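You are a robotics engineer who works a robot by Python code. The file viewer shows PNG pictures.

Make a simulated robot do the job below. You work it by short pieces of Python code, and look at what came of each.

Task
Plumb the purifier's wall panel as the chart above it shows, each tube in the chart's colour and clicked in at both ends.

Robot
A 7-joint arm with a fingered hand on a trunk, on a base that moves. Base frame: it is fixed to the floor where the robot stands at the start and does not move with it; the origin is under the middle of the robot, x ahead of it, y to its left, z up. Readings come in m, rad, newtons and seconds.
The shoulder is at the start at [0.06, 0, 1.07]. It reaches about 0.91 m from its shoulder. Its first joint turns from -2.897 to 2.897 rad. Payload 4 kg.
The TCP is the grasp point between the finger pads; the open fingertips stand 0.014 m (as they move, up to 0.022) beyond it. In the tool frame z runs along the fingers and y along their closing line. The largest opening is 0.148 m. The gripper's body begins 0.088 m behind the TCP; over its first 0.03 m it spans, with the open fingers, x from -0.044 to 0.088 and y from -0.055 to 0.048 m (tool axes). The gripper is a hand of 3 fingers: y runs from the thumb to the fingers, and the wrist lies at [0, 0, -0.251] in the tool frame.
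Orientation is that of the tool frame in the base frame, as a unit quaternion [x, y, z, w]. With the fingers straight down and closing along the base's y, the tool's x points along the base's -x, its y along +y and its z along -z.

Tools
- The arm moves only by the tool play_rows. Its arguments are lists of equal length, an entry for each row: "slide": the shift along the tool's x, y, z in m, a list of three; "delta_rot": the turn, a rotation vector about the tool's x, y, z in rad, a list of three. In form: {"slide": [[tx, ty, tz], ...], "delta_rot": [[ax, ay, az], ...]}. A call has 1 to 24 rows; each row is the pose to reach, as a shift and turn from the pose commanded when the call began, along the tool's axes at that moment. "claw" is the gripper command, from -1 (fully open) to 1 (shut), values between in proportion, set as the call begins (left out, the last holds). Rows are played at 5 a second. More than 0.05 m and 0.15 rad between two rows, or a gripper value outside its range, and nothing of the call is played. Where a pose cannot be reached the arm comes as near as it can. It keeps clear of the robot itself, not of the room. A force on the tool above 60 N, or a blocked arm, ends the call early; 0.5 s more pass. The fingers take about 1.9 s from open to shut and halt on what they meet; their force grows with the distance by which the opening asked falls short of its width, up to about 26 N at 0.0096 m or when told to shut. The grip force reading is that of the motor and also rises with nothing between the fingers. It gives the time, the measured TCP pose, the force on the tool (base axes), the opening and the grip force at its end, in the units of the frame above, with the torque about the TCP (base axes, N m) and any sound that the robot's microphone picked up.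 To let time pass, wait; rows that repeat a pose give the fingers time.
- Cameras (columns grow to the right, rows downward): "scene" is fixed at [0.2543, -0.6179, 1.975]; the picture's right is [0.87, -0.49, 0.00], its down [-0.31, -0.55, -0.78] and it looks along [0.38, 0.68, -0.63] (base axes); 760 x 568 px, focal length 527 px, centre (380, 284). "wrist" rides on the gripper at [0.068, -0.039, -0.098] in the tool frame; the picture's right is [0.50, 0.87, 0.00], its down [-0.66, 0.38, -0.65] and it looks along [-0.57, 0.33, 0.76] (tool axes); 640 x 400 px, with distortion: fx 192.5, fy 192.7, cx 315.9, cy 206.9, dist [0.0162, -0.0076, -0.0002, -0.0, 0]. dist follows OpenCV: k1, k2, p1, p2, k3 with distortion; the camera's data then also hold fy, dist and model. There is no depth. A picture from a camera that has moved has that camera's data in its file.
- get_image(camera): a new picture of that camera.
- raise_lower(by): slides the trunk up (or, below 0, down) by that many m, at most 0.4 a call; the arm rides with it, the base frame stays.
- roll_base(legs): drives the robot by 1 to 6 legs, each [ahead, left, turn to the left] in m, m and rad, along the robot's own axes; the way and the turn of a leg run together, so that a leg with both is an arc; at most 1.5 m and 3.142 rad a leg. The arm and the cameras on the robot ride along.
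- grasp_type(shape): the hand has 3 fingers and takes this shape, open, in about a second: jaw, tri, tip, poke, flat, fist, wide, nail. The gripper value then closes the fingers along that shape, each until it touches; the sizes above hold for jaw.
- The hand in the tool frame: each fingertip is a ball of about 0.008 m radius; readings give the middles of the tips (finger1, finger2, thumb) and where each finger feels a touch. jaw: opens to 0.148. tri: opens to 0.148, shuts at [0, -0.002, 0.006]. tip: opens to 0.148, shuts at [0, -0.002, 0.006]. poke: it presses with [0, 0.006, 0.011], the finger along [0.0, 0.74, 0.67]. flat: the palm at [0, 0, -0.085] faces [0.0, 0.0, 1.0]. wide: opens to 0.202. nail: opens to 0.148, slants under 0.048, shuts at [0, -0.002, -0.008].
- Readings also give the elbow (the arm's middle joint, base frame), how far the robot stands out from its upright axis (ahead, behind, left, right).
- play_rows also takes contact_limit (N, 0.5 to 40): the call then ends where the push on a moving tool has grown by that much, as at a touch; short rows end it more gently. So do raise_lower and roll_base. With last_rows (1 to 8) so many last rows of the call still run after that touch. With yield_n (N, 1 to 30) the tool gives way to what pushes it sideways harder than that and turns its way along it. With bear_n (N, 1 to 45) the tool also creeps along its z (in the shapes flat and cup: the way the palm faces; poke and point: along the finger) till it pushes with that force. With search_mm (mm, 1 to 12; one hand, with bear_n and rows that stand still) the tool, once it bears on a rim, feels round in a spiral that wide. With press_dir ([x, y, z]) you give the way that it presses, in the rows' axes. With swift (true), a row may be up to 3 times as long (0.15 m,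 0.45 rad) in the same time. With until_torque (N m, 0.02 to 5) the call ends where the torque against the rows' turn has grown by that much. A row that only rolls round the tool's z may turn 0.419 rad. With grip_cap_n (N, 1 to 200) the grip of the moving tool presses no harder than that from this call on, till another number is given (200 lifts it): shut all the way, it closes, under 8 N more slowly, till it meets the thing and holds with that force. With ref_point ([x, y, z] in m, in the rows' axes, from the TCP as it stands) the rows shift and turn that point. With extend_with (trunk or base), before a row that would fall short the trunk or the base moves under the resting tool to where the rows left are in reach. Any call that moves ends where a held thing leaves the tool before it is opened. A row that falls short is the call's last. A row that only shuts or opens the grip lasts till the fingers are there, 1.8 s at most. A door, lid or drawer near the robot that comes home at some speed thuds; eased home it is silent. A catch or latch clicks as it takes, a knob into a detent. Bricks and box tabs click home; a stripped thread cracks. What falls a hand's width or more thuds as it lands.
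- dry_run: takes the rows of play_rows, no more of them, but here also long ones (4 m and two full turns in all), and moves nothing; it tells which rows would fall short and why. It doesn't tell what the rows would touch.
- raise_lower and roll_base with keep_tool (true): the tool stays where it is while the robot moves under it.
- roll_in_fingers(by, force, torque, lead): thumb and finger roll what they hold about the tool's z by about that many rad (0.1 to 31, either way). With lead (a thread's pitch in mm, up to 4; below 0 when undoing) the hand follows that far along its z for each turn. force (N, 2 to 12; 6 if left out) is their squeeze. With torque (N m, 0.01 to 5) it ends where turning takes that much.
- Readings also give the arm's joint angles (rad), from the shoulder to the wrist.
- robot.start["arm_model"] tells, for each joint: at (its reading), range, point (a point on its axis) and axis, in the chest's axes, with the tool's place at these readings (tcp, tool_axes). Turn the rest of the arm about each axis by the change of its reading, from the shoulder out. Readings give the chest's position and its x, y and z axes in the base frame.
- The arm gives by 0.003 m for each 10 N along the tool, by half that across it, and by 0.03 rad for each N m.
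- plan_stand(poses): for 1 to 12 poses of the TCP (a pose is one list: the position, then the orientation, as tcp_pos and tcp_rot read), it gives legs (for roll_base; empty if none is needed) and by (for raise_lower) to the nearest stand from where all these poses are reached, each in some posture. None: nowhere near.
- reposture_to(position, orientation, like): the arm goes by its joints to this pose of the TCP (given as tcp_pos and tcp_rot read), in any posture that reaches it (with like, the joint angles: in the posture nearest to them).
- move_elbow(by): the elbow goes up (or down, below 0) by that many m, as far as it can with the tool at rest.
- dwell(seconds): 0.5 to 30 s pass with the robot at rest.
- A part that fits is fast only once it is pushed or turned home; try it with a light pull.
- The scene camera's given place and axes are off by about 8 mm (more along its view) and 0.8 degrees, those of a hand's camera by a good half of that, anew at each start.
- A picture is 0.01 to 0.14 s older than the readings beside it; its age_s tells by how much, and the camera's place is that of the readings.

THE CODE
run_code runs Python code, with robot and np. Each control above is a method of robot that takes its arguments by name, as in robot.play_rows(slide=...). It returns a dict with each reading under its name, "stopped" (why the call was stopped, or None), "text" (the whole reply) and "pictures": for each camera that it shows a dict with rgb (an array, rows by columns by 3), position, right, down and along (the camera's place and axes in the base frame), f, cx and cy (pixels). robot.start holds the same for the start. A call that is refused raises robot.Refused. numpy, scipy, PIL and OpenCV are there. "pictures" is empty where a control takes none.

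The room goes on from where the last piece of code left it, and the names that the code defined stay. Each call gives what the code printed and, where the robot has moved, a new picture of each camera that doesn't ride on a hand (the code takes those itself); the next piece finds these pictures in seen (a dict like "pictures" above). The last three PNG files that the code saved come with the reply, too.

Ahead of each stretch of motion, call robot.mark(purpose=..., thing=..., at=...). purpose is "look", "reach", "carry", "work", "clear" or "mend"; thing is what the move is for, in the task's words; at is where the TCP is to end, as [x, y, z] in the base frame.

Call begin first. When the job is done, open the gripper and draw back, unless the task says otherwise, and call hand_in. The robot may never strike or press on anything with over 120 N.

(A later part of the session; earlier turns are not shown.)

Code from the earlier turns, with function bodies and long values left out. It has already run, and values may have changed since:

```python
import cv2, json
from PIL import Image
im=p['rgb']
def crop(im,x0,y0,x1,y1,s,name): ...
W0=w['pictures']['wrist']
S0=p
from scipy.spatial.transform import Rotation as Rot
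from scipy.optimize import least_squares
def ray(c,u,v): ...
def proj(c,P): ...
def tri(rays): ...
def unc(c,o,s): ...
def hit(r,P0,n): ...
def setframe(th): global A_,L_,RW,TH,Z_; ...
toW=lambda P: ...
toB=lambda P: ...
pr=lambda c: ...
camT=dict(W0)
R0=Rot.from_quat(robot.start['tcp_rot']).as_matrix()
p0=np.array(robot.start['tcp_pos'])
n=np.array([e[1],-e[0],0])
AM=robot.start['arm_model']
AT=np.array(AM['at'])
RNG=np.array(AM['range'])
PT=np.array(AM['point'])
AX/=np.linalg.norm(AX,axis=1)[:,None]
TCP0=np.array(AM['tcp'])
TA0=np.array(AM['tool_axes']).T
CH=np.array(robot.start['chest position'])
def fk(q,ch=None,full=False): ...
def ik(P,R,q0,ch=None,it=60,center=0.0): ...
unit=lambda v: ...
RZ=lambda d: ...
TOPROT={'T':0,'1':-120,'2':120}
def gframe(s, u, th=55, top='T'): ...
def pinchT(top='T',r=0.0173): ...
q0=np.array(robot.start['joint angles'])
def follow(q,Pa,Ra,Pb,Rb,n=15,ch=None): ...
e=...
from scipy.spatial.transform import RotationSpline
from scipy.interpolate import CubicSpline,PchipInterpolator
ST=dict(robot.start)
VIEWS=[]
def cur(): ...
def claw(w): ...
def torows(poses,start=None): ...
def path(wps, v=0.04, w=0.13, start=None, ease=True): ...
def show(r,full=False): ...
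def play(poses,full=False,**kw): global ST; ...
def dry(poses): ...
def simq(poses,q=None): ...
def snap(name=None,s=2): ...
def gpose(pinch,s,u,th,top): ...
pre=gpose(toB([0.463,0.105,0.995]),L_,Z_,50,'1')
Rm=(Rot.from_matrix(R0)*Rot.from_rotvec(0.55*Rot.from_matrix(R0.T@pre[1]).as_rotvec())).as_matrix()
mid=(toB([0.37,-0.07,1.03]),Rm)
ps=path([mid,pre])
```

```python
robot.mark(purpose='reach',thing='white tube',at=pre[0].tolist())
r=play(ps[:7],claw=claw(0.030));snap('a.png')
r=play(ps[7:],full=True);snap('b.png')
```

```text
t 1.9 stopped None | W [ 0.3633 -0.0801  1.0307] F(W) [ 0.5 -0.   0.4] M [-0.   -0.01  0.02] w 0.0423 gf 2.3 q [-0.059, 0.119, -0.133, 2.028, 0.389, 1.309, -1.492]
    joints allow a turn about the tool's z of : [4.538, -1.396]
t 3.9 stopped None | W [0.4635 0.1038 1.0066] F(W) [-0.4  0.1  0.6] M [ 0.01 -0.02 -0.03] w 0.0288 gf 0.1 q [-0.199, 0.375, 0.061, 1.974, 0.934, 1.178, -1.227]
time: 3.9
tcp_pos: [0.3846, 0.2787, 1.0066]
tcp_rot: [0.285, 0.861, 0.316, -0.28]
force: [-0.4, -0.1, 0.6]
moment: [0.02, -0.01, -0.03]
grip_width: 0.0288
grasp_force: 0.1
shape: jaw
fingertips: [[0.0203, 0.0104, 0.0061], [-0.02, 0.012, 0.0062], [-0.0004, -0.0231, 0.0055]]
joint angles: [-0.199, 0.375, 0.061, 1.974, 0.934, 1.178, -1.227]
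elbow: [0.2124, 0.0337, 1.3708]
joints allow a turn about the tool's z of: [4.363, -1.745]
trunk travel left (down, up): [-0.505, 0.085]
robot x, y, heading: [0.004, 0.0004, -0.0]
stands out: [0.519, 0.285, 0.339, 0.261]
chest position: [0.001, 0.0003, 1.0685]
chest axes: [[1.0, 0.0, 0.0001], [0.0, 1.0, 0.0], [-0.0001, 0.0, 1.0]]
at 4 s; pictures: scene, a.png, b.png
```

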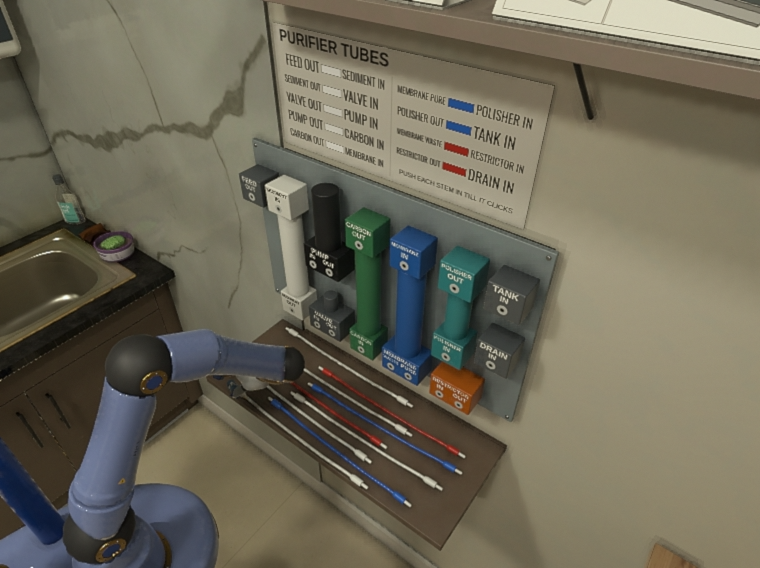

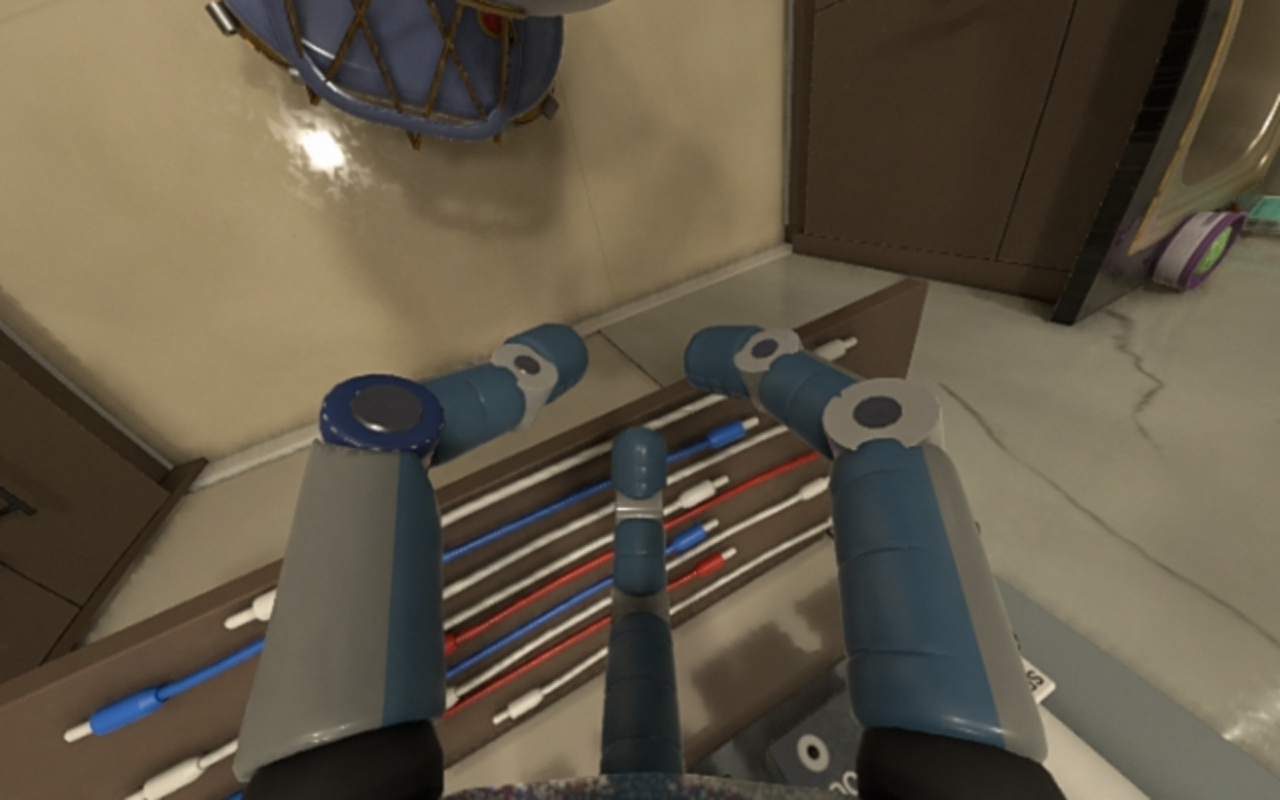

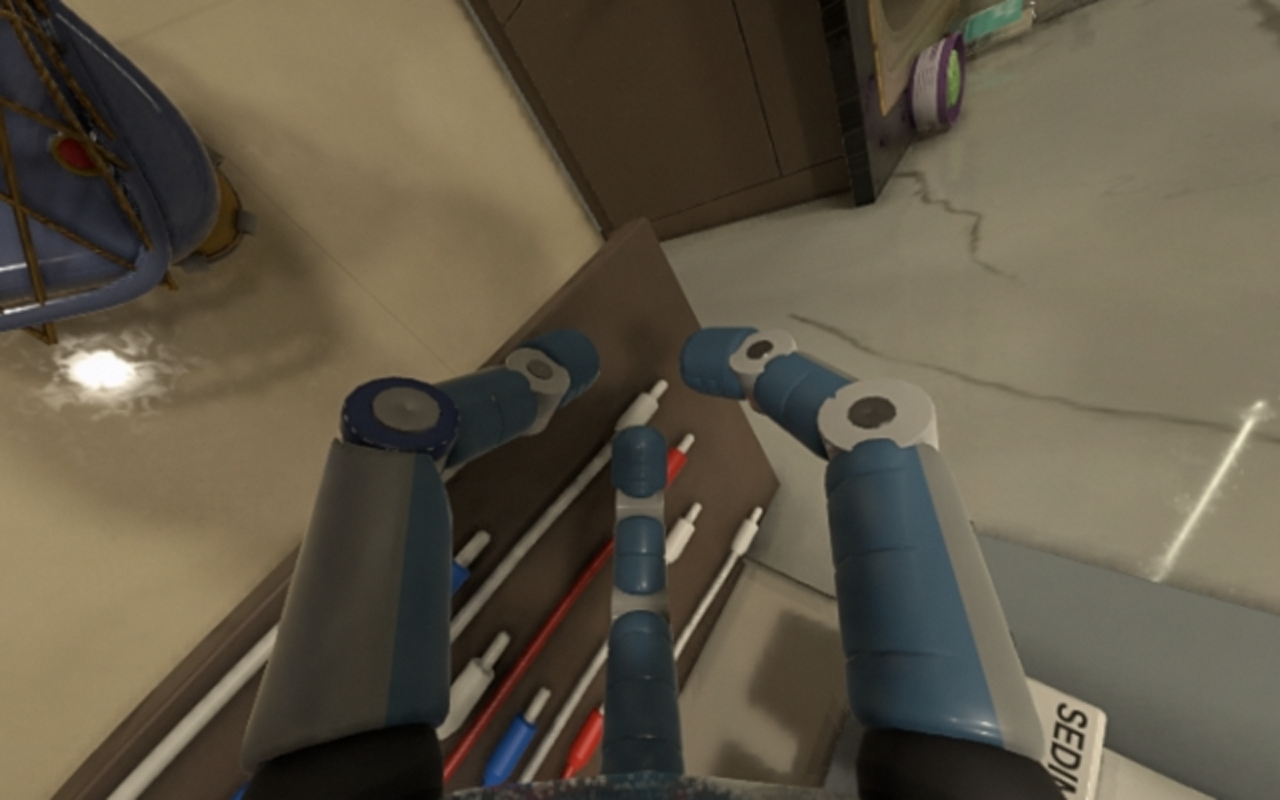

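```python
Va,Vb=VIEWS[1],VIEWS[2]
crop(Vb['rgb'],210,175,400,400,6,'a.png')
crop(Va['rgb'],230,155,440,390,6,'b.png')
crop(Va['rgb'],20,280,160,400,8,'c.png')
```

```text
at 4 s; pictures: a.png, b.png, c.png
```

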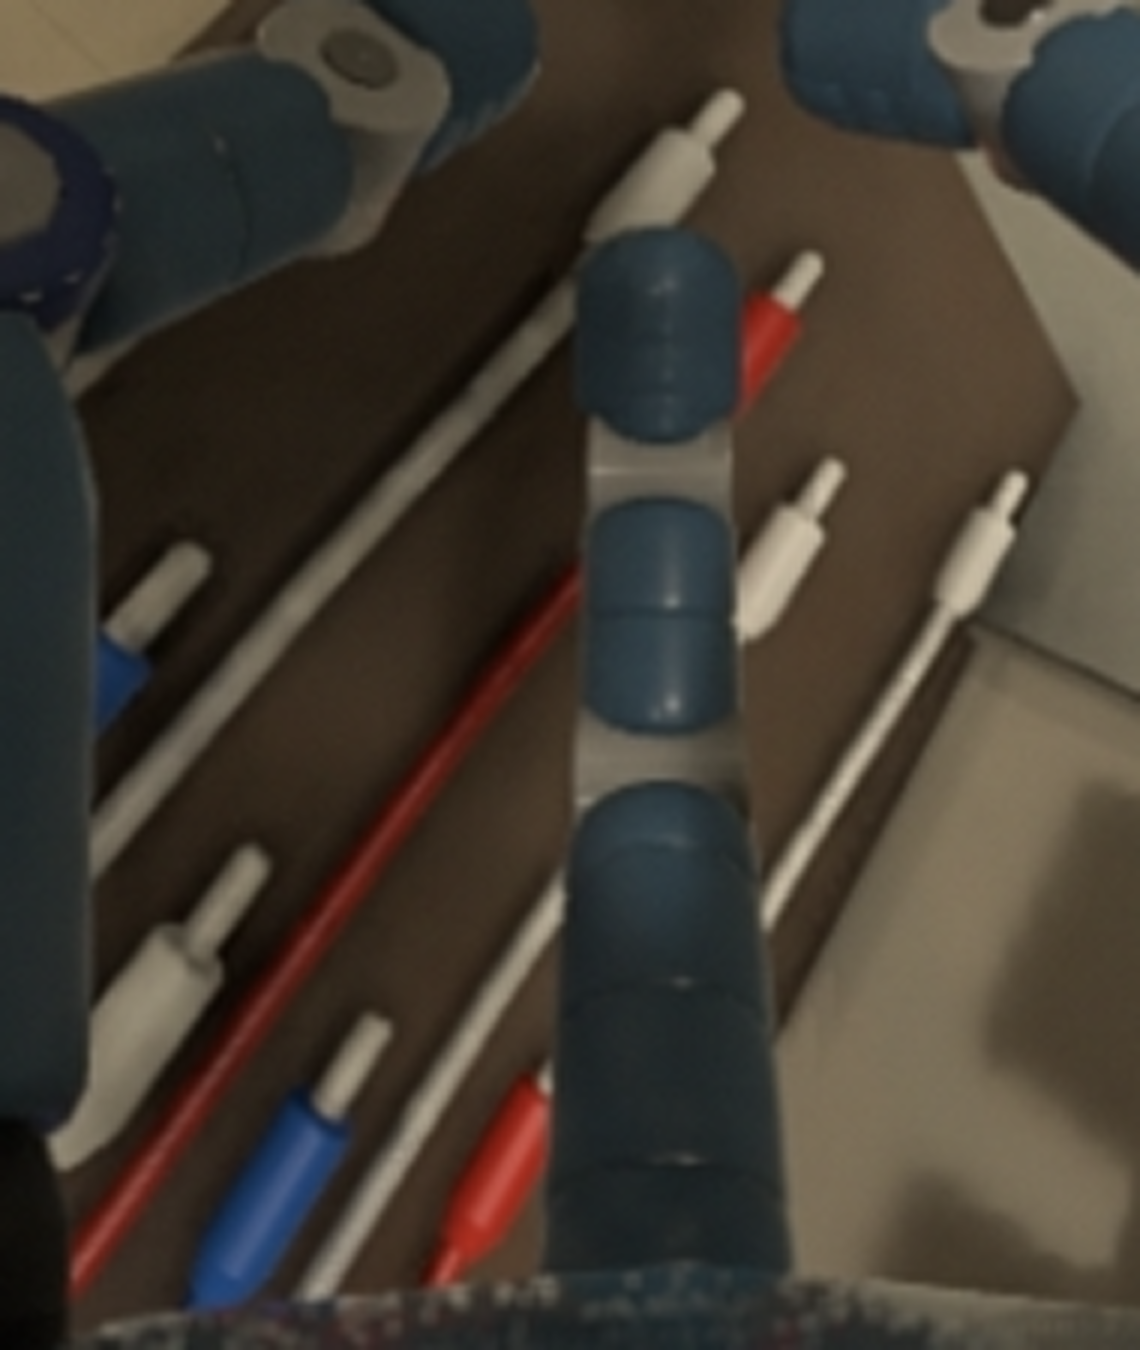

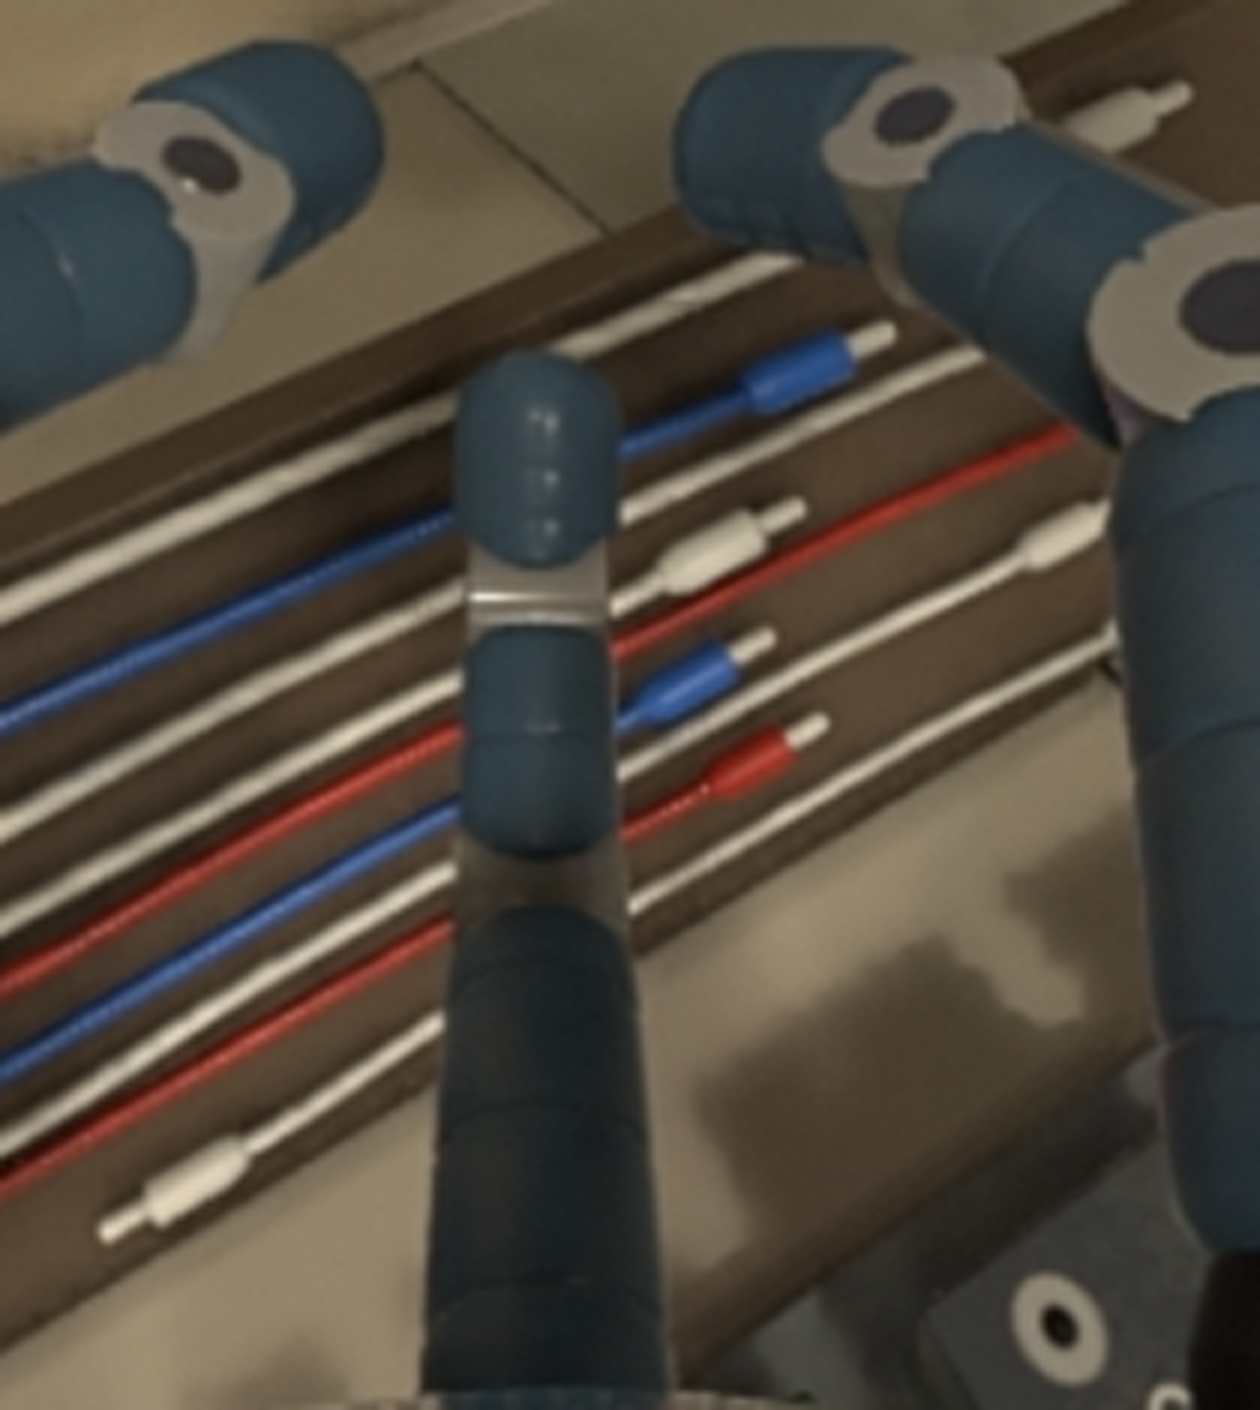

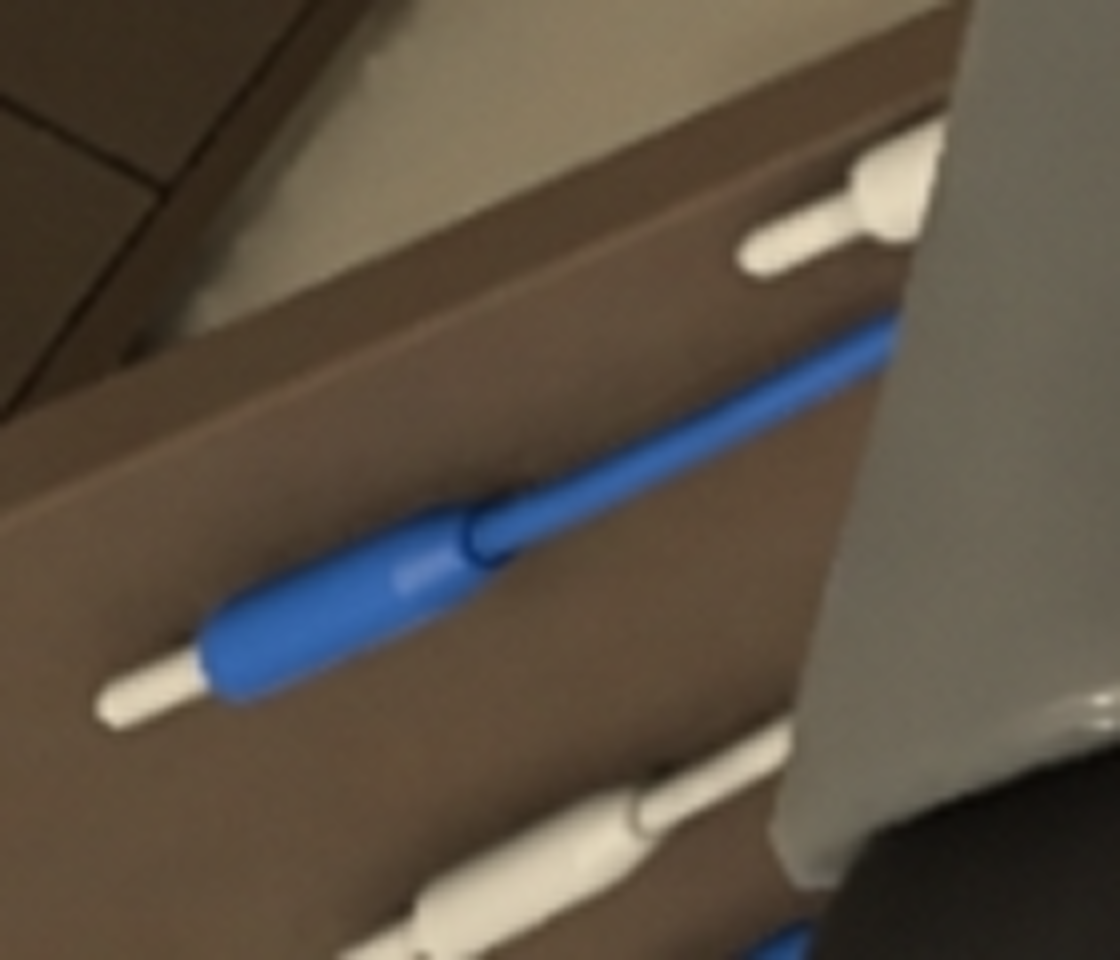

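```python
for c in VIEWS:
    print(c['R'].T@(c['position']-c['P']),c['R'].T@c['right'],c['R'].T@c['along'],c['age_s'])
OBS=[] # (view index or 'S', name, u, v, weight)
def add(v,o,s,d,wt=1.0):
    for k,c in d.items():OBS.append((v,k,*unc(c,o,s),wt))
add(2,(210,175),6,dict(L2=(187,563),L3=(728,104),L4=(252,862),L5=(811,266),L6=(373,1029),L7=(832,471),L9=(1015,483),cBL=(1078,403)))
add(1,(230,155),6,dict(L1=(1179,93),L2=(883,333),L4=(793,510),L6=(764,639),L8=(817,723),R9=(111,1231)))
add(1,(20,280),8,dict(R1=(762,256),R2=(119,708)))
add(0,(190,255),6,dict(R1=(596,215),R2=(253,236),R3=(692,302),R4=(186,330),R5=(665,365),R6=(176,395),R7=(579,424),R8=(240,434),L4=(1473,386),L6=(1369,432),L8=(1341,483)))
add('S',(200,310),4,dict(R1=(664,709),R2=(838,780),R3=(680,606),R4=(963,715),R5=(741,549),R6=(1041,651),R7=(842,499),R8=(1054,585),R9=(845,383),L1=(136,313),L2=(280,354),L3=(177,231),L4=(369,332),L5=(235,190),L6=(438,297),L7=(314,169),L8=(481,232),L9=(348,75),cBL=(333,37)))
print(toW(hit(ray(Va,*unc((1059,1325),(230,155),6)),A_*0.665,A_)))
```

```text
[ 0.0697 -0.0395 -0.098 ] [ 0.4987  0.8668 -0.0023] [-0.5664  0.3279  0.7561] 0.044
[ 0.0683 -0.0412 -0.0978] [ 0.5013  0.8653 -0.0024] [-0.5666  0.3304  0.7548] 0.047
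[ 0.0701 -0.0403 -0.0989] [ 0.5031  0.8643 -0.0005] [-0.5643  0.329   0.7573] 0.033
[ 0.665  -0.0336  1.0803]
at 4 s; pictures: none, as the robot has not moved
```

```python
add(1,(230,155),6,dict(VALVE_OUT=(1059,1325)))
add('S',(230,130),4,dict(VALVE_OUT=(407,812)))
def corr(c,x):
    Rc=np.c_[c['right'],c['down'],c['along']];U,_,Vt=np.linalg.svd(Rc);Rc=U@Vt
    R2=Rc@Rot.from_rotvec(x[3:6]).as_matrix();d=dict(c)
    d['position']=np.array(c['position'])+Rc@x[:3];d['right'],d['down'],d['along']=R2.T
    return d
XW=np.zeros(6);XS=np.zeros(6);PTS={}
def cam(v): return corr(S0,XS) if v=='S' else corr(VIEWS[v],XW)
def ba(extra=None,verbose=True):
    global XW,XS,PTS
    names=sorted({o[1] for o in OBS if sum(p[1]==o[1] for p in OBS)>1});ob=[o for o in OBS if o[1] in names]
    vs=sorted({o[0] for o in ob if o[0]!='S'})
    X0=np.array([tri([ray(cam(o[0]),o[2],o[3]) for o in ob if o[1]==n])[0] for n in names])
    grp={v:[o for o in ob if o[0]==v] for v in vs+['S']}
    def unpack(x):return x[:6],x[6:12],x[12:12+6*len(vs)].reshape(-1,6),x[12+6*len(vs):].reshape(-1,3)
    def res(x,split=False):
        xw,xs,xv,X=unpack(x);out=[]
        for v,g in grp.items():
            c=corr(S0,xs) if v=='S' else corr(VIEWS[v],xw+xv[vs.index(v)])
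            e=(proj(c,X[[names.index(o[1]) for o in g]])-np.array([o[2:4] for o in g]))*np.array([o[4] for o in g])[:,None]
            out.append(e.ravel()/0.35)
        if split:return out
        out+=[xw[:3]/0.003,xw[3:]/0.006,xs[:3]/0.01,xs[3:]/0.012,(xv[:,:3]/0.0004).ravel(),(xv[:,3:]/0.0012).ravel()]
        zt=np.array([X[i,2] for i,n in enumerate(names) if n[0] in'LR' and n[1:].isdigit()]);out.append((zt-zt.mean())/0.0007)
        if extra:out.append(extra(dict(zip(names,X)),xw))
        return np.concatenate(out)
    s=least_squares(res,np.r_[XW,XS,np.zeros(6*len(vs)),X0.ravel()],loss='soft_l1',x_scale=0.001)
    XW,XS,xv,X=unpack(s.x);PTS=dict(zip(names,X));sd=np.sqrt(np.diag(np.linalg.inv(s.jac.T@s.jac)))
    print('XW',XW,'sd',sd[:6]);print('XS',XS,'sd',sd[6:12])
    for v,e in zip(grp,res(s.x,True)):print(v,'rms px',round(0.35*np.sqrt((e**2).mean()),2),'max',round(0.35*abs(e).max(),2),end=' | ')
    print()
    if verbose:
        for n,x,d in zip(names,X,unpack(sd)[3]):print(n,toW(x),d)
ba()
```

```text
XW [-0.0017 -0.0031  0.0016 -0.0024 -0.0044  0.003 ] sd [0.0021 0.0025 0.0035 0.0032 0.0028 0.0035]
XS [ 0.0112 -0.0015 -0.0127 -0.0096  0.0059  0.0068] sd [0.007  0.0066 0.0064 0.0048 0.0049 0.0048]
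0 rms px 0.09 max 0.28 | 1 rms px 0.14 max 0.31 | 2 rms px 0.09 max 0.23 | S rms px 0.12 max 0.27 | 
L1 [0.4636 0.1384 0.9297] [0.0028 0.0033 0.0032]
L2 [0.4945 0.0406 0.9296] [0.0026 0.0026 0.0032]
L3 [0.5263 0.1696 0.9296] [0.0028 0.0034 0.0032]
L4 [0.5412 0.0084 0.9291] [0.0025 0.0025 0.0031]
L5 [0.5746 0.1645 0.9297] [0.0027 0.0035 0.0032]
L6 [ 0.5886 -0.007   0.9293] [0.0025 0.0025 0.0031]
L7 [0.6206 0.1362 0.9298] [0.0027 0.0034 0.0032]
L8 [0.6452 0.0075 0.9295] [0.0026 0.0029 0.0032]
L9 [0.7002 0.1817 0.9298] [0.0029 0.0039 0.0031]
R1 [ 0.4505 -0.2986  0.9299] [0.0027 0.0022 0.0031]
R2 [ 0.4734 -0.3956  0.9298] [0.0029 0.0023 0.0031]
R3 [ 0.5046 -0.2674  0.9296] [0.0027 0.0023 0.0031]
R4 [ 0.5434 -0.4285  0.9295] [0.0032 0.0023 0.0032]
R5 [ 0.5546 -0.273   0.9298] [0.0028 0.0023 0.0032]
R6 [ 0.601  -0.4434  0.9297] [0.0033 0.0023 0.0032]
R7 [ 0.6167 -0.301   0.9295] [0.003  0.0023 0.0032]
R8 [ 0.6412 -0.4285  0.9294] [0.0034 0.0023 0.0032]
R9 [ 0.687  -0.2554  0.9297] [0.003  0.0023 0.0031]
VALVE_OUT [ 0.6549 -0.0368  1.0774] [0.0027 0.0027 0.0027]
cBL [0.7283 0.227  0.9211] [0.0032 0.0043 0.0033]
at 4 s; pictures: none, as the robot has not moved
```

```python
def patch(im,u,v,h,s):
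    M=np.array([[s,0,(h-u)*s],[0,s,(h-v)*s]],float)
    return cv2.warpAffine(im,M,(2*h*s,2*h*s),flags=cv2.INTER_CUBIC)
def sheet(items,name,h=25,s=8,cols=3,gain=1.0):
    tiles=[]
    for it in items:
        t=np.clip(patch(it[0],it[1],it[2],h,s)*gain,0,255).astype(np.uint8).copy()
        if len(it)>3:
            for q in it[3]:cv2.circle(t,(int(round((q[0]-it[1]+h)*s)),int(round((q[1]-it[2]+h)*s))),1,(255,0,255),-1)
        tiles.append(t)
    while len(tiles)%cols:tiles.append(np.zeros_like(tiles[0]))
    Image.fromarray(np.vstack([np.hstack(tiles[i:i+cols]) for i in range(0,len(tiles),cols)])).save(name)
CC=[(0,168,138),(0,474,138),(0,318,280),(1,272,180),(1,370,180),(1,320,235),(2,277,183),(2,368,180),(2,320,235)]
sheet([(VIEWS[v]['rgb'],u,w_) for v,u,w_ in CC],'a.png',h=35,s=6,gain=1.5)
for c in VIEWS:print(c['tips'],np.linalg.norm(c['tips'][:,:2],axis=1))
```

```text
[[ 0.0707  0.0405  0.0061]
 [-0.0711  0.0411  0.0063]
 [-0.0006 -0.0825  0.0053]] [0.0815 0.0821 0.0825]
[[ 0.0229  0.0134  0.0057]
 [-0.0229  0.0124  0.0055]
 [-0.0006 -0.0325  0.0063]] [0.0265 0.026  0.0325]
[[ 0.0203  0.0104  0.0061]
 [-0.02    0.012   0.0062]
 [-0.0004 -0.0231  0.0055]] [0.0228 0.0233 0.0231]
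at 4 s; pictures: a.png
```

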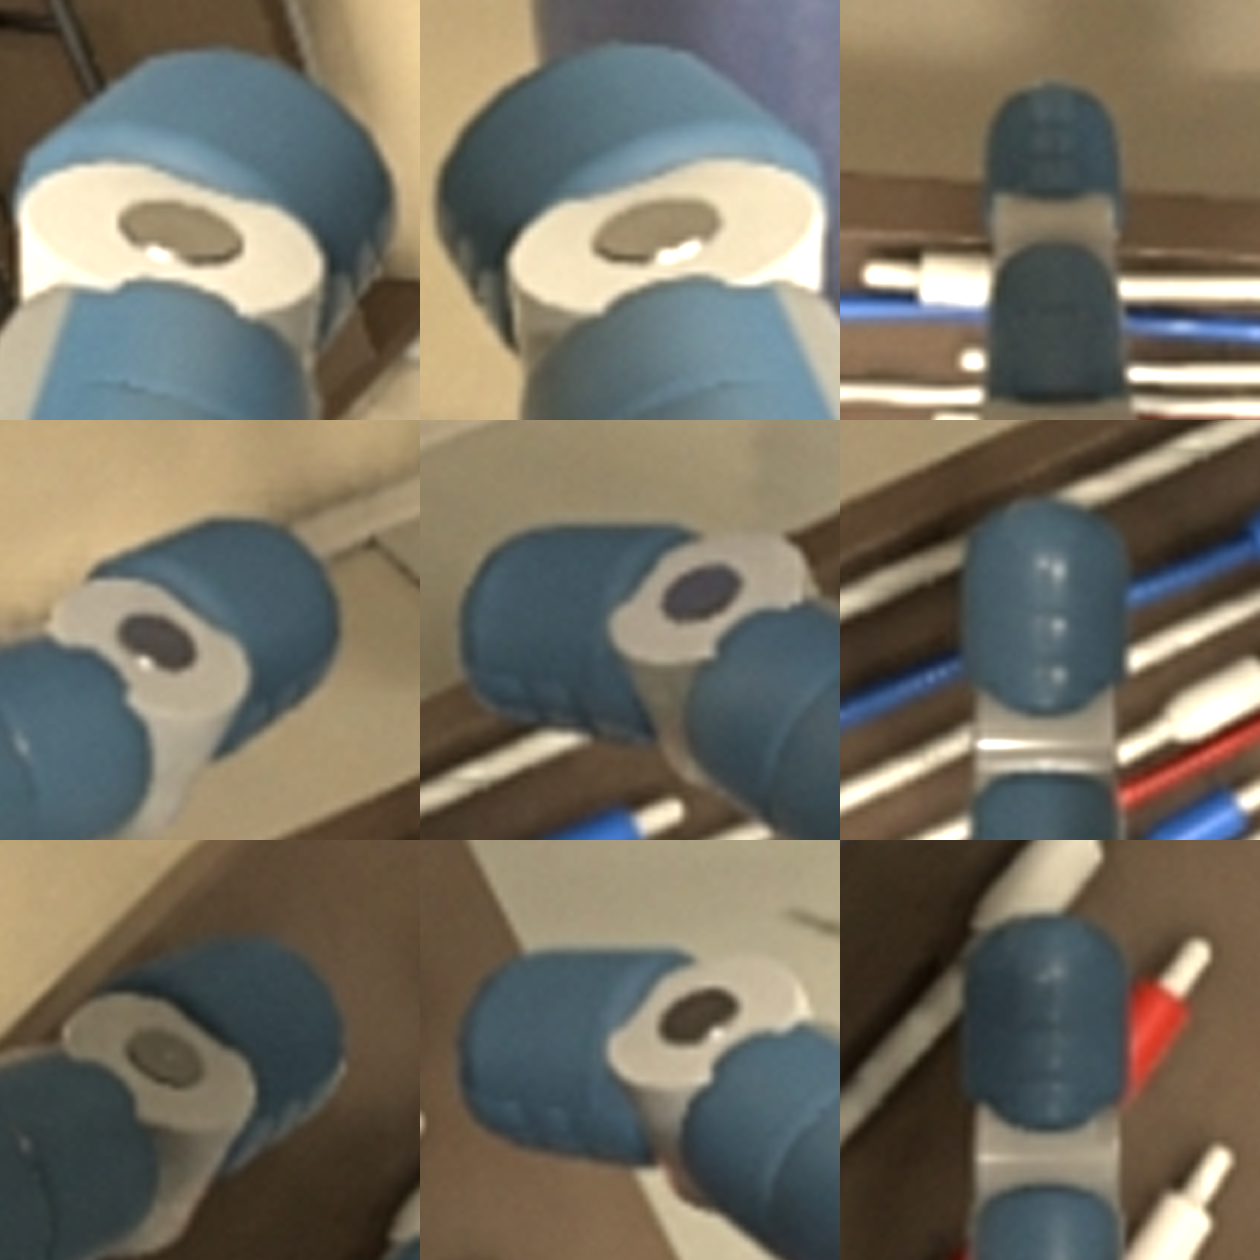

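```python
def camtool(xw=None):
    d=dict(VIEWS[0]);d['position']=np.mean([c['R'].T@(c['position']-c['P']) for c in VIEWS],0)
    for k in('right','down','along'):d[k]=np.mean([c['R'].T@c[k] for c in VIEWS],0)
    return corr(d,XW if xw is None else xw)
def fpt(ang,r,z,h=0):
    e=np.array([np.cos(ang),np.sin(ang),0]);return e*r+np.array([0,0,z])+h*np.array([-e[1],e[0],0])
aT,a1,a2=np.radians([-90,30,150])
def fres(xw,pp):
    c=camtool(xw);dr,zd,hw,rho,rO,rC=pp;out=[]
    for ang,r,sg,px in[(aT,rO,1,(163.2,141.5)),(a1,rO,-1,(478.5,141.5)),(aT,rC,1,(269.5,184.2)),(a1,rC,-1,(379.5,174.0))]:
        out+=list((proj(c,fpt(ang,r+dr,zd,sg*hw))[0]-px)/0.5)
    for ang,r,px in[(a2,rO,(318.3,259.0)),(a2,rC,(319.3,212.3)),(aT,rC,(299.3,182.2)),(a1,rC,(340.0,181.3))]:
        o,d=ray(c,*px);out.append((np.linalg.norm(np.cross(fpt(ang,r,0.006)-o,d))-rho)/0.0005)
    out.append((proj(c,fpt(a2,rO,0.006))[0,0]-318.3)/0.4);out.append((proj(c,fpt(a2,rC,0.006))[0,0]-319.3)/0.4)
    out+=[dr/0.0007,(rho-0.008)/0.0005,(rO-0.082)/0.0003,(rC-0.023)/0.0003]
    return np.array(out)
s=least_squares(lambda x:np.r_[fres(x[:6],x[6:]),x[:3]/0.003,(x[3:6]-XW[3:])/0.003],np.r_[XW,0,-0.022,0.009,0.008,0.082,0.023],x_scale=0.001)
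print(s.x,s.fun.round(1),np.sqrt(np.diag(np.linalg.inv(s.jac.T@s.jac))))
FP=s.x[6:];J=s.jac[:-6];H=J.T@J;Hm=H[:6,:6]-H[:6,6:]@np.linalg.solve(H[6:,6:],H[6:,:6])
g=J.T@s.fun[:-6];gm=g[:6]-H[:6,6:]@np.linalg.solve(H[6:,6:],g[6:])
ev,V=np.linalg.eigh(Hm);ev=np.maximum(ev,1e-3);LF=(V*np.sqrt(ev)).T;xF=s.x[:6]-V@((V.T@gm)/ev)
EX=lambda X,xw:LF@(xw-xF)
ba(EX)
print(camtool()['position'])
```

```text
[-0.0032 -0.0019  0.0191 -0.0101 -0.0014  0.0044  0.0062  0.0226 -0.0205  0.0089  0.0818  0.024 ] [ 3.5 -3.9 -0.9 -6.8 -8.3 -2.5 -6.5 16.8  0.8 -2.7 -0.3  4.1  4.2  4.   8.8  1.9 -0.6  3.2 -1.1 -0.6  6.4 -2.6  1.   0.5] [0.0004 0.0006 0.0015 0.0029 0.0024 0.0016 0.0005 0.0014 0.0012 0.0003 0.0003 0.0003]
XW [-0.0032 -0.0005  0.0155  0.     -0.0011 -0.    ] sd [0.0003 0.0006 0.0044 0.0027 0.002  0.0017]
XS [ 0.0188  0.0002 -0.0019 -0.0088  0.003   0.0038] sd [0.0069 0.0064 0.0042 0.0045 0.0046 0.0038]
0 rms px 0.09 max 0.2 | 1 rms px 0.13 max 0.31 | 2 rms px 0.12 max 0.35 | S rms px 0.13 max 0.31 | 
L1 [0.473  0.1415 0.9189] [0.0023 0.0033 0.0039]
L2 [0.5043 0.0434 0.9188] [0.0024 0.0026 0.0039]
L3 [0.5358 0.173  0.9188] [0.0024 0.0034 0.0039]
L4 [0.5514 0.0113 0.9183] [0.0026 0.0026 0.0039]
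L5 [0.5844 0.1681 0.9189] [0.0026 0.0035 0.0039]
L6 [ 0.599  -0.004   0.9185] [0.0028 0.0026 0.0039]
L7 [0.6307 0.1399 0.919 ] [0.0028 0.0034 0.0039]
L8 [0.6559 0.0109 0.9186] [0.003  0.003  0.0039]
L9 [0.7106 0.1859 0.9191] [0.0031 0.0038 0.0039]
R1 [ 0.4617 -0.2971  0.9193] [0.0028 0.0019 0.0038]
R2 [ 0.4851 -0.3942  0.919 ] [0.003  0.0019 0.0038]
R3 [ 0.5159 -0.2656  0.9189] [0.003  0.0021 0.0039]
R4 [ 0.5555 -0.4269  0.9187] [0.0034 0.002  0.0039]
R5 [ 0.5661 -0.2709  0.919 ] [0.0031 0.0022 0.0039]
R6 [ 0.6134 -0.4415  0.9188] [0.0035 0.0021 0.0039]
R7 [ 0.6285 -0.2987  0.9186] [0.0033 0.0023 0.0039]
R8 [ 0.6537 -0.4264  0.9184] [0.0037 0.0021 0.004 ]
R9 [ 0.6988 -0.2527  0.9188] [0.0034 0.0024 0.0039]
VALVE_OUT [ 0.6655 -0.0338  1.0672] [0.0031 0.0028 0.0035]
cBL [0.7379 0.2312 0.9109] [0.0032 0.0044 0.0041]
[ 0.0593 -0.0382 -0.0862]
at 4 s; pictures: none, as the robot has not moved
```

```python
def fres(xw,pp):
    c=camtool(xw);L,hw,rho,rO,rC,sO,sT,s1=pp;out=[]
    for ang,r,sl,sg,px in[(aT,rO,sO,1,(163.2,141.5)),(a1,rO,sO,-1,(478.5,141.5)),(aT,rC,sT,1,(269.5,184.2)),(a1,rC,s1,-1,(379.5,174.0))]:
        out+=list((proj(c,fpt(ang,r+L*np.sin(sl),0.006-L*np.cos(sl),sg*hw))[0]-px)/0.5)
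    for ang,r,px in[(a2,rO,(318.3,259.0)),(a2,rC,(319.3,212.3)),(aT,rC,(299.3,182.2)),(a1,rC,(340.0,181.3))]:
        o,d=ray(c,*px);out.append((np.linalg.norm(np.cross(fpt(ang,r,0.006)-o,d))-rho)/0.0005)
    out.append((proj(c,fpt(a2,rO,0.006))[0,0]-318.3)/0.4);out.append((proj(c,fpt(a2,rC,0.006))[0,0]-319.3)/0.4)
    out+=[(rho-0.008)/0.0005,(rO-0.082)/0.0003,(rC-0.023)/0.0003,sO/0.3,sT/0.5,s1/0.5]
    return np.array(out)
s=least_squares(lambda x:np.r_[fres(x[:6],x[6:]),x[:3]/0.003,x[3:6]/0.004],np.r_[np.zeros(6),0.028,0.009,0.008,0.082,0.023,0,0,0],x_scale=0.001)
print(s.x,s.fun.round(1),np.sqrt(np.diag(np.linalg.inv(s.jac.T@s.jac))),sep='\n')
FP=s.x[6:];J=s.jac[:-6];H=J.T@J;Hm=H[:6,:6]-H[:6,6:]@np.linalg.solve(H[6:,6:],H[6:,:6])
g=J.T@s.fun[:-6];gm=g[:6]-H[:6,6:]@np.linalg.solve(H[6:,6:],g[6:])
ev,V=np.linalg.eigh(Hm);ev=np.maximum(ev,1e-3);LF=(V*np.sqrt(ev)).T;xF=s.x[:6]-V@((V.T@gm)/ev)
XW=np.zeros(6);XS=np.zeros(6)
ba(EX)
print(camtool()['position'])
```

```text
[-0.001  -0.0014  0.0068  0.0017 -0.0103 -0.0005 -0.1074 -0.0805  0.0077  0.0821  0.0231 -0.5349 -0.0022 -0.1648]
[-2.2  1.5 -1.9 -0.1  2.5 -5.6  1.3  3.9  0.  -0.3 -0.  -0.3  1.3 -0.3 -0.5  0.2  0.5 -1.8 -0.  -0.3 -0.3 -0.5  2.3  0.4 -2.6 -0.1]
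[0.0004 0.0008 0.002  0.0038 0.0019 0.0017 0.021  0.015  0.0004 0.0003 0.0003 0.0201 0.0196 0.0337]
XW [-0.0017 -0.0024  0.0026 -0.0025 -0.0065  0.0017] sd [0.0004 0.0008 0.0038 0.0027 0.0022 0.0019]
XS [ 0.0115 -0.0046 -0.0116 -0.0118  0.006   0.005 ] sd [0.0067 0.0066 0.0044 0.0047 0.0045 0.0039]
0 rms px 0.09 max 0.27 | 1 rms px 0.13 max 0.33 | 2 rms px 0.08 max 0.22 | S rms px 0.11 max 0.27 | 
L1 [0.4642 0.1374 0.9293] [0.002  0.0026 0.0032]
L2 [0.4953 0.0401 0.9291] [0.0021 0.0022 0.0031]
L3 [0.5267 0.1687 0.9291] [0.002  0.0026 0.0032]
L4 [0.5421 0.0079 0.9285] [0.0023 0.0022 0.0031]
L5 [0.5749 0.1637 0.9293] [0.0021 0.0028 0.0032]
L6 [ 0.5894 -0.0075  0.9288] [0.0024 0.0023 0.0031]
L7 [0.6209 0.1355 0.9293] [0.0023 0.0028 0.0032]
L8 [0.6459 0.007  0.929 ] [0.0026 0.0027 0.0032]
L9 [0.7001 0.1808 0.9293] [0.0025 0.0032 0.0031]
R1 [ 0.4518 -0.2989  0.9295] [0.0028 0.0018 0.0031]
R2 [ 0.4748 -0.396   0.9295] [0.003  0.0019 0.0031]
R3 [ 0.506  -0.2676  0.9291] [0.0029 0.002  0.0031]
R4 [ 0.5451 -0.4289  0.9292] [0.0034 0.002  0.0031]
R5 [ 0.5559 -0.2732  0.9293] [0.003  0.0022 0.0031]
R6 [ 0.6027 -0.4437  0.9294] [0.0035 0.0021 0.0032]
R7 [ 0.6181 -0.3012  0.9291] [0.0032 0.0023 0.0032]
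R8 [ 0.6429 -0.4288  0.9291] [0.0036 0.0022 0.0032]
R9 [ 0.6883 -0.2556  0.9292] [0.0032 0.0024 0.0031]
VALVE_OUT [ 0.656  -0.0368  1.0766] [0.0027 0.0026 0.0029]
cBL [0.7286 0.2264 0.92  ] [0.0027 0.0038 0.0035]
[ 0.0686 -0.0418 -0.0946]
at 4 s; pictures: none, as the robot has not moved
```

```python
c=camtool(np.array([-0.0018,-0.002,0,0,-0.003,0]))
for ang,sg,px in[(aT,1,(163.2,141.5)),(a1,-1,(478.5,141.5)),(aT,1,(269.5,184.2)),(a1,-1,(379.5,174.0)),(aT,1,(146,202)),(a1,-1,(502,202)),(aT,1,(203,204)),(a1,-1,(436,206))]:
    e=fpt(ang,1,0);n=fpt(ang,0,0,1)
    X=hit(ray(c,*px),n*sg*0.009,n);print(np.degrees(ang),px,round(X@e,4),round(X[2],4))
for v in(0,2):print(proj(c,VIEWS[v]['tips']))
crop(np.clip(Vb['rgb']*1.6,0,255).astype(np.uint8),160,150,480,330,4,'a.png')
```

```text
-90.0 (163.2, 141.5) 0.0823 -0.0167
29.999999999999996 (478.5, 141.5) 0.0821 -0.0168
-90.0 (269.5, 184.2) 0.0353 -0.014
29.999999999999996 (379.5, 174.0) 0.0413 -0.009
-90.0 (146, 202) 0.0698 -0.0494
29.999999999999996 (502, 202) 0.0703 -0.0498
-90.0 (203, 204) 0.0559 -0.0421
29.999999999999996 (436, 206) 0.0543 -0.0424
[[450.4666 138.8574]
 [318.2457 265.5598]
 [186.3653 140.0698]]
[[349.1758 183.4457]
 [319.2546 222.5823]
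 [287.7483 185.5342]]
at 4 s; pictures: a.png
```

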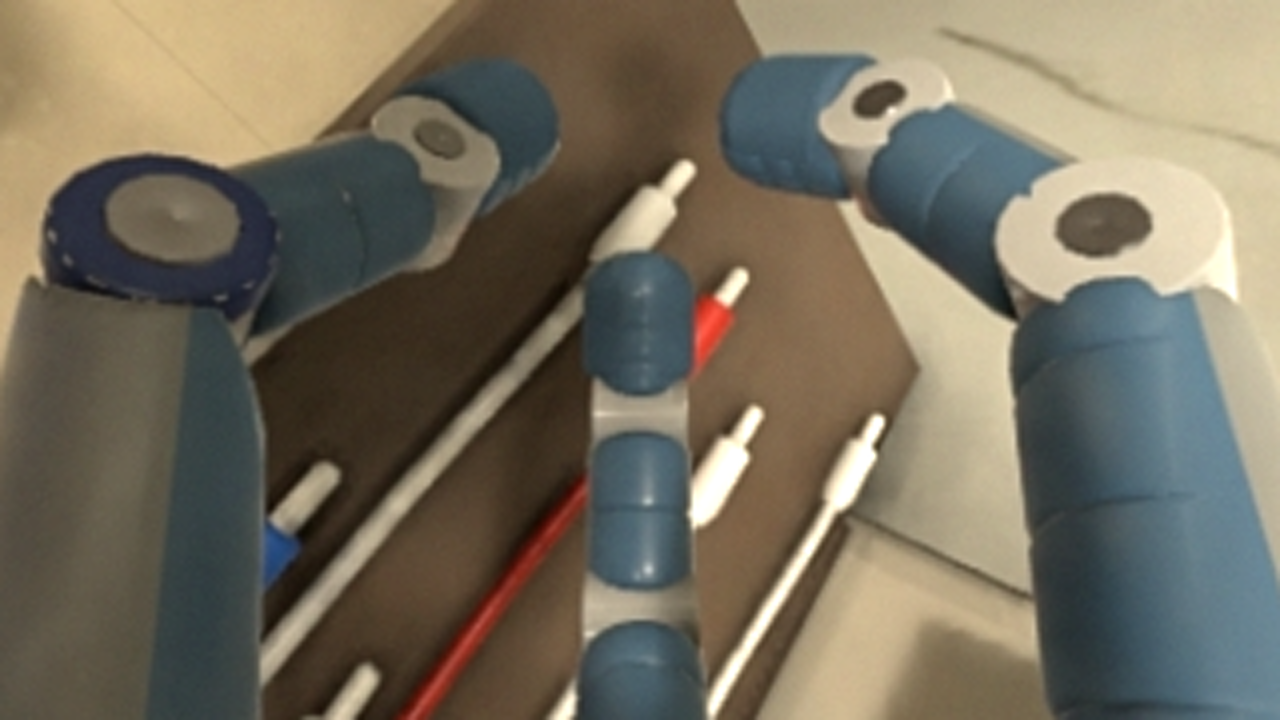

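```python
s=least_squares(lambda x:np.r_[fres(x[:6],x[6:]),x[:3]/0.003,x[3:6]/0.004],np.r_[-0.0018,-0.002,0,0,0,0,0.0235,0.009,0.008,0.082,0.023,0,0.55,0.87],x_scale=0.001)
print(s.x,s.fun.round(1),np.sqrt(np.diag(np.linalg.inv(s.jac.T@s.jac))),sep='\n')
FP=s.x[6:];J=s.jac[:-6];H=J.T@J;Hm=H[:6,:6]-H[:6,6:]@np.linalg.solve(H[6:,6:],H[6:,:6])
g=J.T@s.fun[:-6];gm=g[:6]-H[:6,6:]@np.linalg.solve(H[6:,6:],g[6:])
ev,V=np.linalg.eigh(Hm);ev=np.maximum(ev,1e-3);LF=(V*np.sqrt(ev)).T;xF=s.x[:6]-V@((V.T@gm)/ev)
XW=np.zeros(6);XS=np.zeros(6)
ba(EX)
print(camtool()['position'])
# rectified top views of plugs
from scipy.ndimage import map_coordinates
def rect(c,O,ex,ey,xr,yr,res=0.0001,order=3):
    xs=np.arange(xr[0],xr[1],res);ys=np.arange(yr[0],yr[1],res);X,Y=np.meshgrid(xs,ys)
    uv=proj(c,np.array(O)+X.reshape(-1,1)*ex+Y.reshape(-1,1)*ey).astype(np.float32)
    return cv2.remap(c['rgb'],uv[:,0].reshape(X.shape),uv[:,1].reshape(X.shape),cv2.INTER_CUBIC)
def axview(c,tip,s,xr=(-0.075,0.015),yr=(-0.015,0.015),res=0.0001):
    v=unit(tip-0.02*s-c['position']);ey=unit(np.cross(v,s))
    t=rect(c,tip,s,ey,xr,yr,res).copy()
    for x in np.arange(np.ceil(xr[0]/0.005)*0.005,xr[1],0.005):
        k=int(round((x-xr[0])/res));cv2.line(t,(k,0),(k,25 if abs(round(x/0.005))%2==0 else 12),(255,255,0),1)
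    return t
Image.fromarray(np.vstack([axview(cam(1),PTS['R2'],-L_),axview(cam(2),PTS['L6'],L_),axview(cam(0),PTS['R2'],-L_),axview(cam(1),PTS['L2'],L_)])).save('a.png')
```

```text
[-0.0021 -0.0017  0.004   0.0016 -0.001   0.0009  0.0221  0.0082  0.0076  0.0821  0.0231 -0.1038  0.5255  0.8642]
[ 0.4  0.4  0.5 -0.2  0.2 -0.2  0.1  0.1 -0.5  0.4 -0.1 -0.7 -0.2 -1.2 -0.8  0.2  0.3 -0.3  1.1  1.7 -0.7 -0.6  1.3  0.4 -0.3  0.2]
[0.0005 0.0008 0.0019 0.0038 0.0035 0.0021 0.0022 0.0021 0.0004 0.0003 0.0003 0.0427 0.0321 0.0727]
XW [-0.0018 -0.0023  0.0061 -0.0023 -0.003   0.001 ] sd [0.0003 0.0007 0.0026 0.0027 0.002  0.0016]
XS [ 0.0125 -0.0018 -0.0092 -0.0094  0.0055  0.0046] sd [0.0065 0.0064 0.0041 0.0045 0.0045 0.0037]
0 rms px 0.09 max 0.26 | 1 rms px 0.13 max 0.3 | 2 rms px 0.09 max 0.22 | S rms px 0.12 max 0.28 | 
L1 [0.4666 0.1395 0.9267] [0.0015 0.0022 0.0023]
L2 [0.4978 0.0418 0.9265] [0.0015 0.0015 0.0022]
L3 [0.5294 0.1708 0.9265] [0.0015 0.0021 0.0023]
L4 [0.5446 0.0097 0.926 ] [0.0016 0.0016 0.0022]
L5 [0.5778 0.1658 0.9266] [0.0017 0.0022 0.0023]
L6 [ 0.592  -0.0057  0.9263] [0.0017 0.0016 0.0022]
L7 [0.6239 0.1376 0.9268] [0.0018 0.0022 0.0023]
L8 [0.6488 0.0091 0.9264] [0.002  0.0021 0.0023]
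L9 [0.7036 0.1833 0.9268] [0.0021 0.0026 0.0022]
R1 [ 0.4545 -0.2977  0.9269] [0.0019 0.0013 0.0022]
R2 [ 0.4776 -0.3948  0.9267] [0.0021 0.0014 0.0022]
R3 [ 0.5086 -0.2664  0.9265] [0.0021 0.0015 0.0022]
R4 [ 0.5479 -0.4276  0.9265] [0.0025 0.0015 0.0022]
R5 [ 0.5587 -0.2719  0.9267] [0.0022 0.0016 0.0022]
R6 [ 0.6056 -0.4423  0.9267] [0.0027 0.0016 0.0022]
R7 [ 0.6209 -0.2998  0.9264] [0.0024 0.0017 0.0022]
R8 [ 0.6458 -0.4273  0.9263] [0.0028 0.0016 0.0023]
R9 [ 0.6913 -0.2541  0.9266] [0.0025 0.0017 0.0022]
VALVE_OUT [ 0.6584 -0.0353  1.0745] [0.0021 0.0019 0.002 ]
cBL [0.7313 0.2286 0.9182] [0.0023 0.0032 0.0026]
[ 0.0665 -0.0407 -0.0921]
at 4 s; pictures: a.png
```

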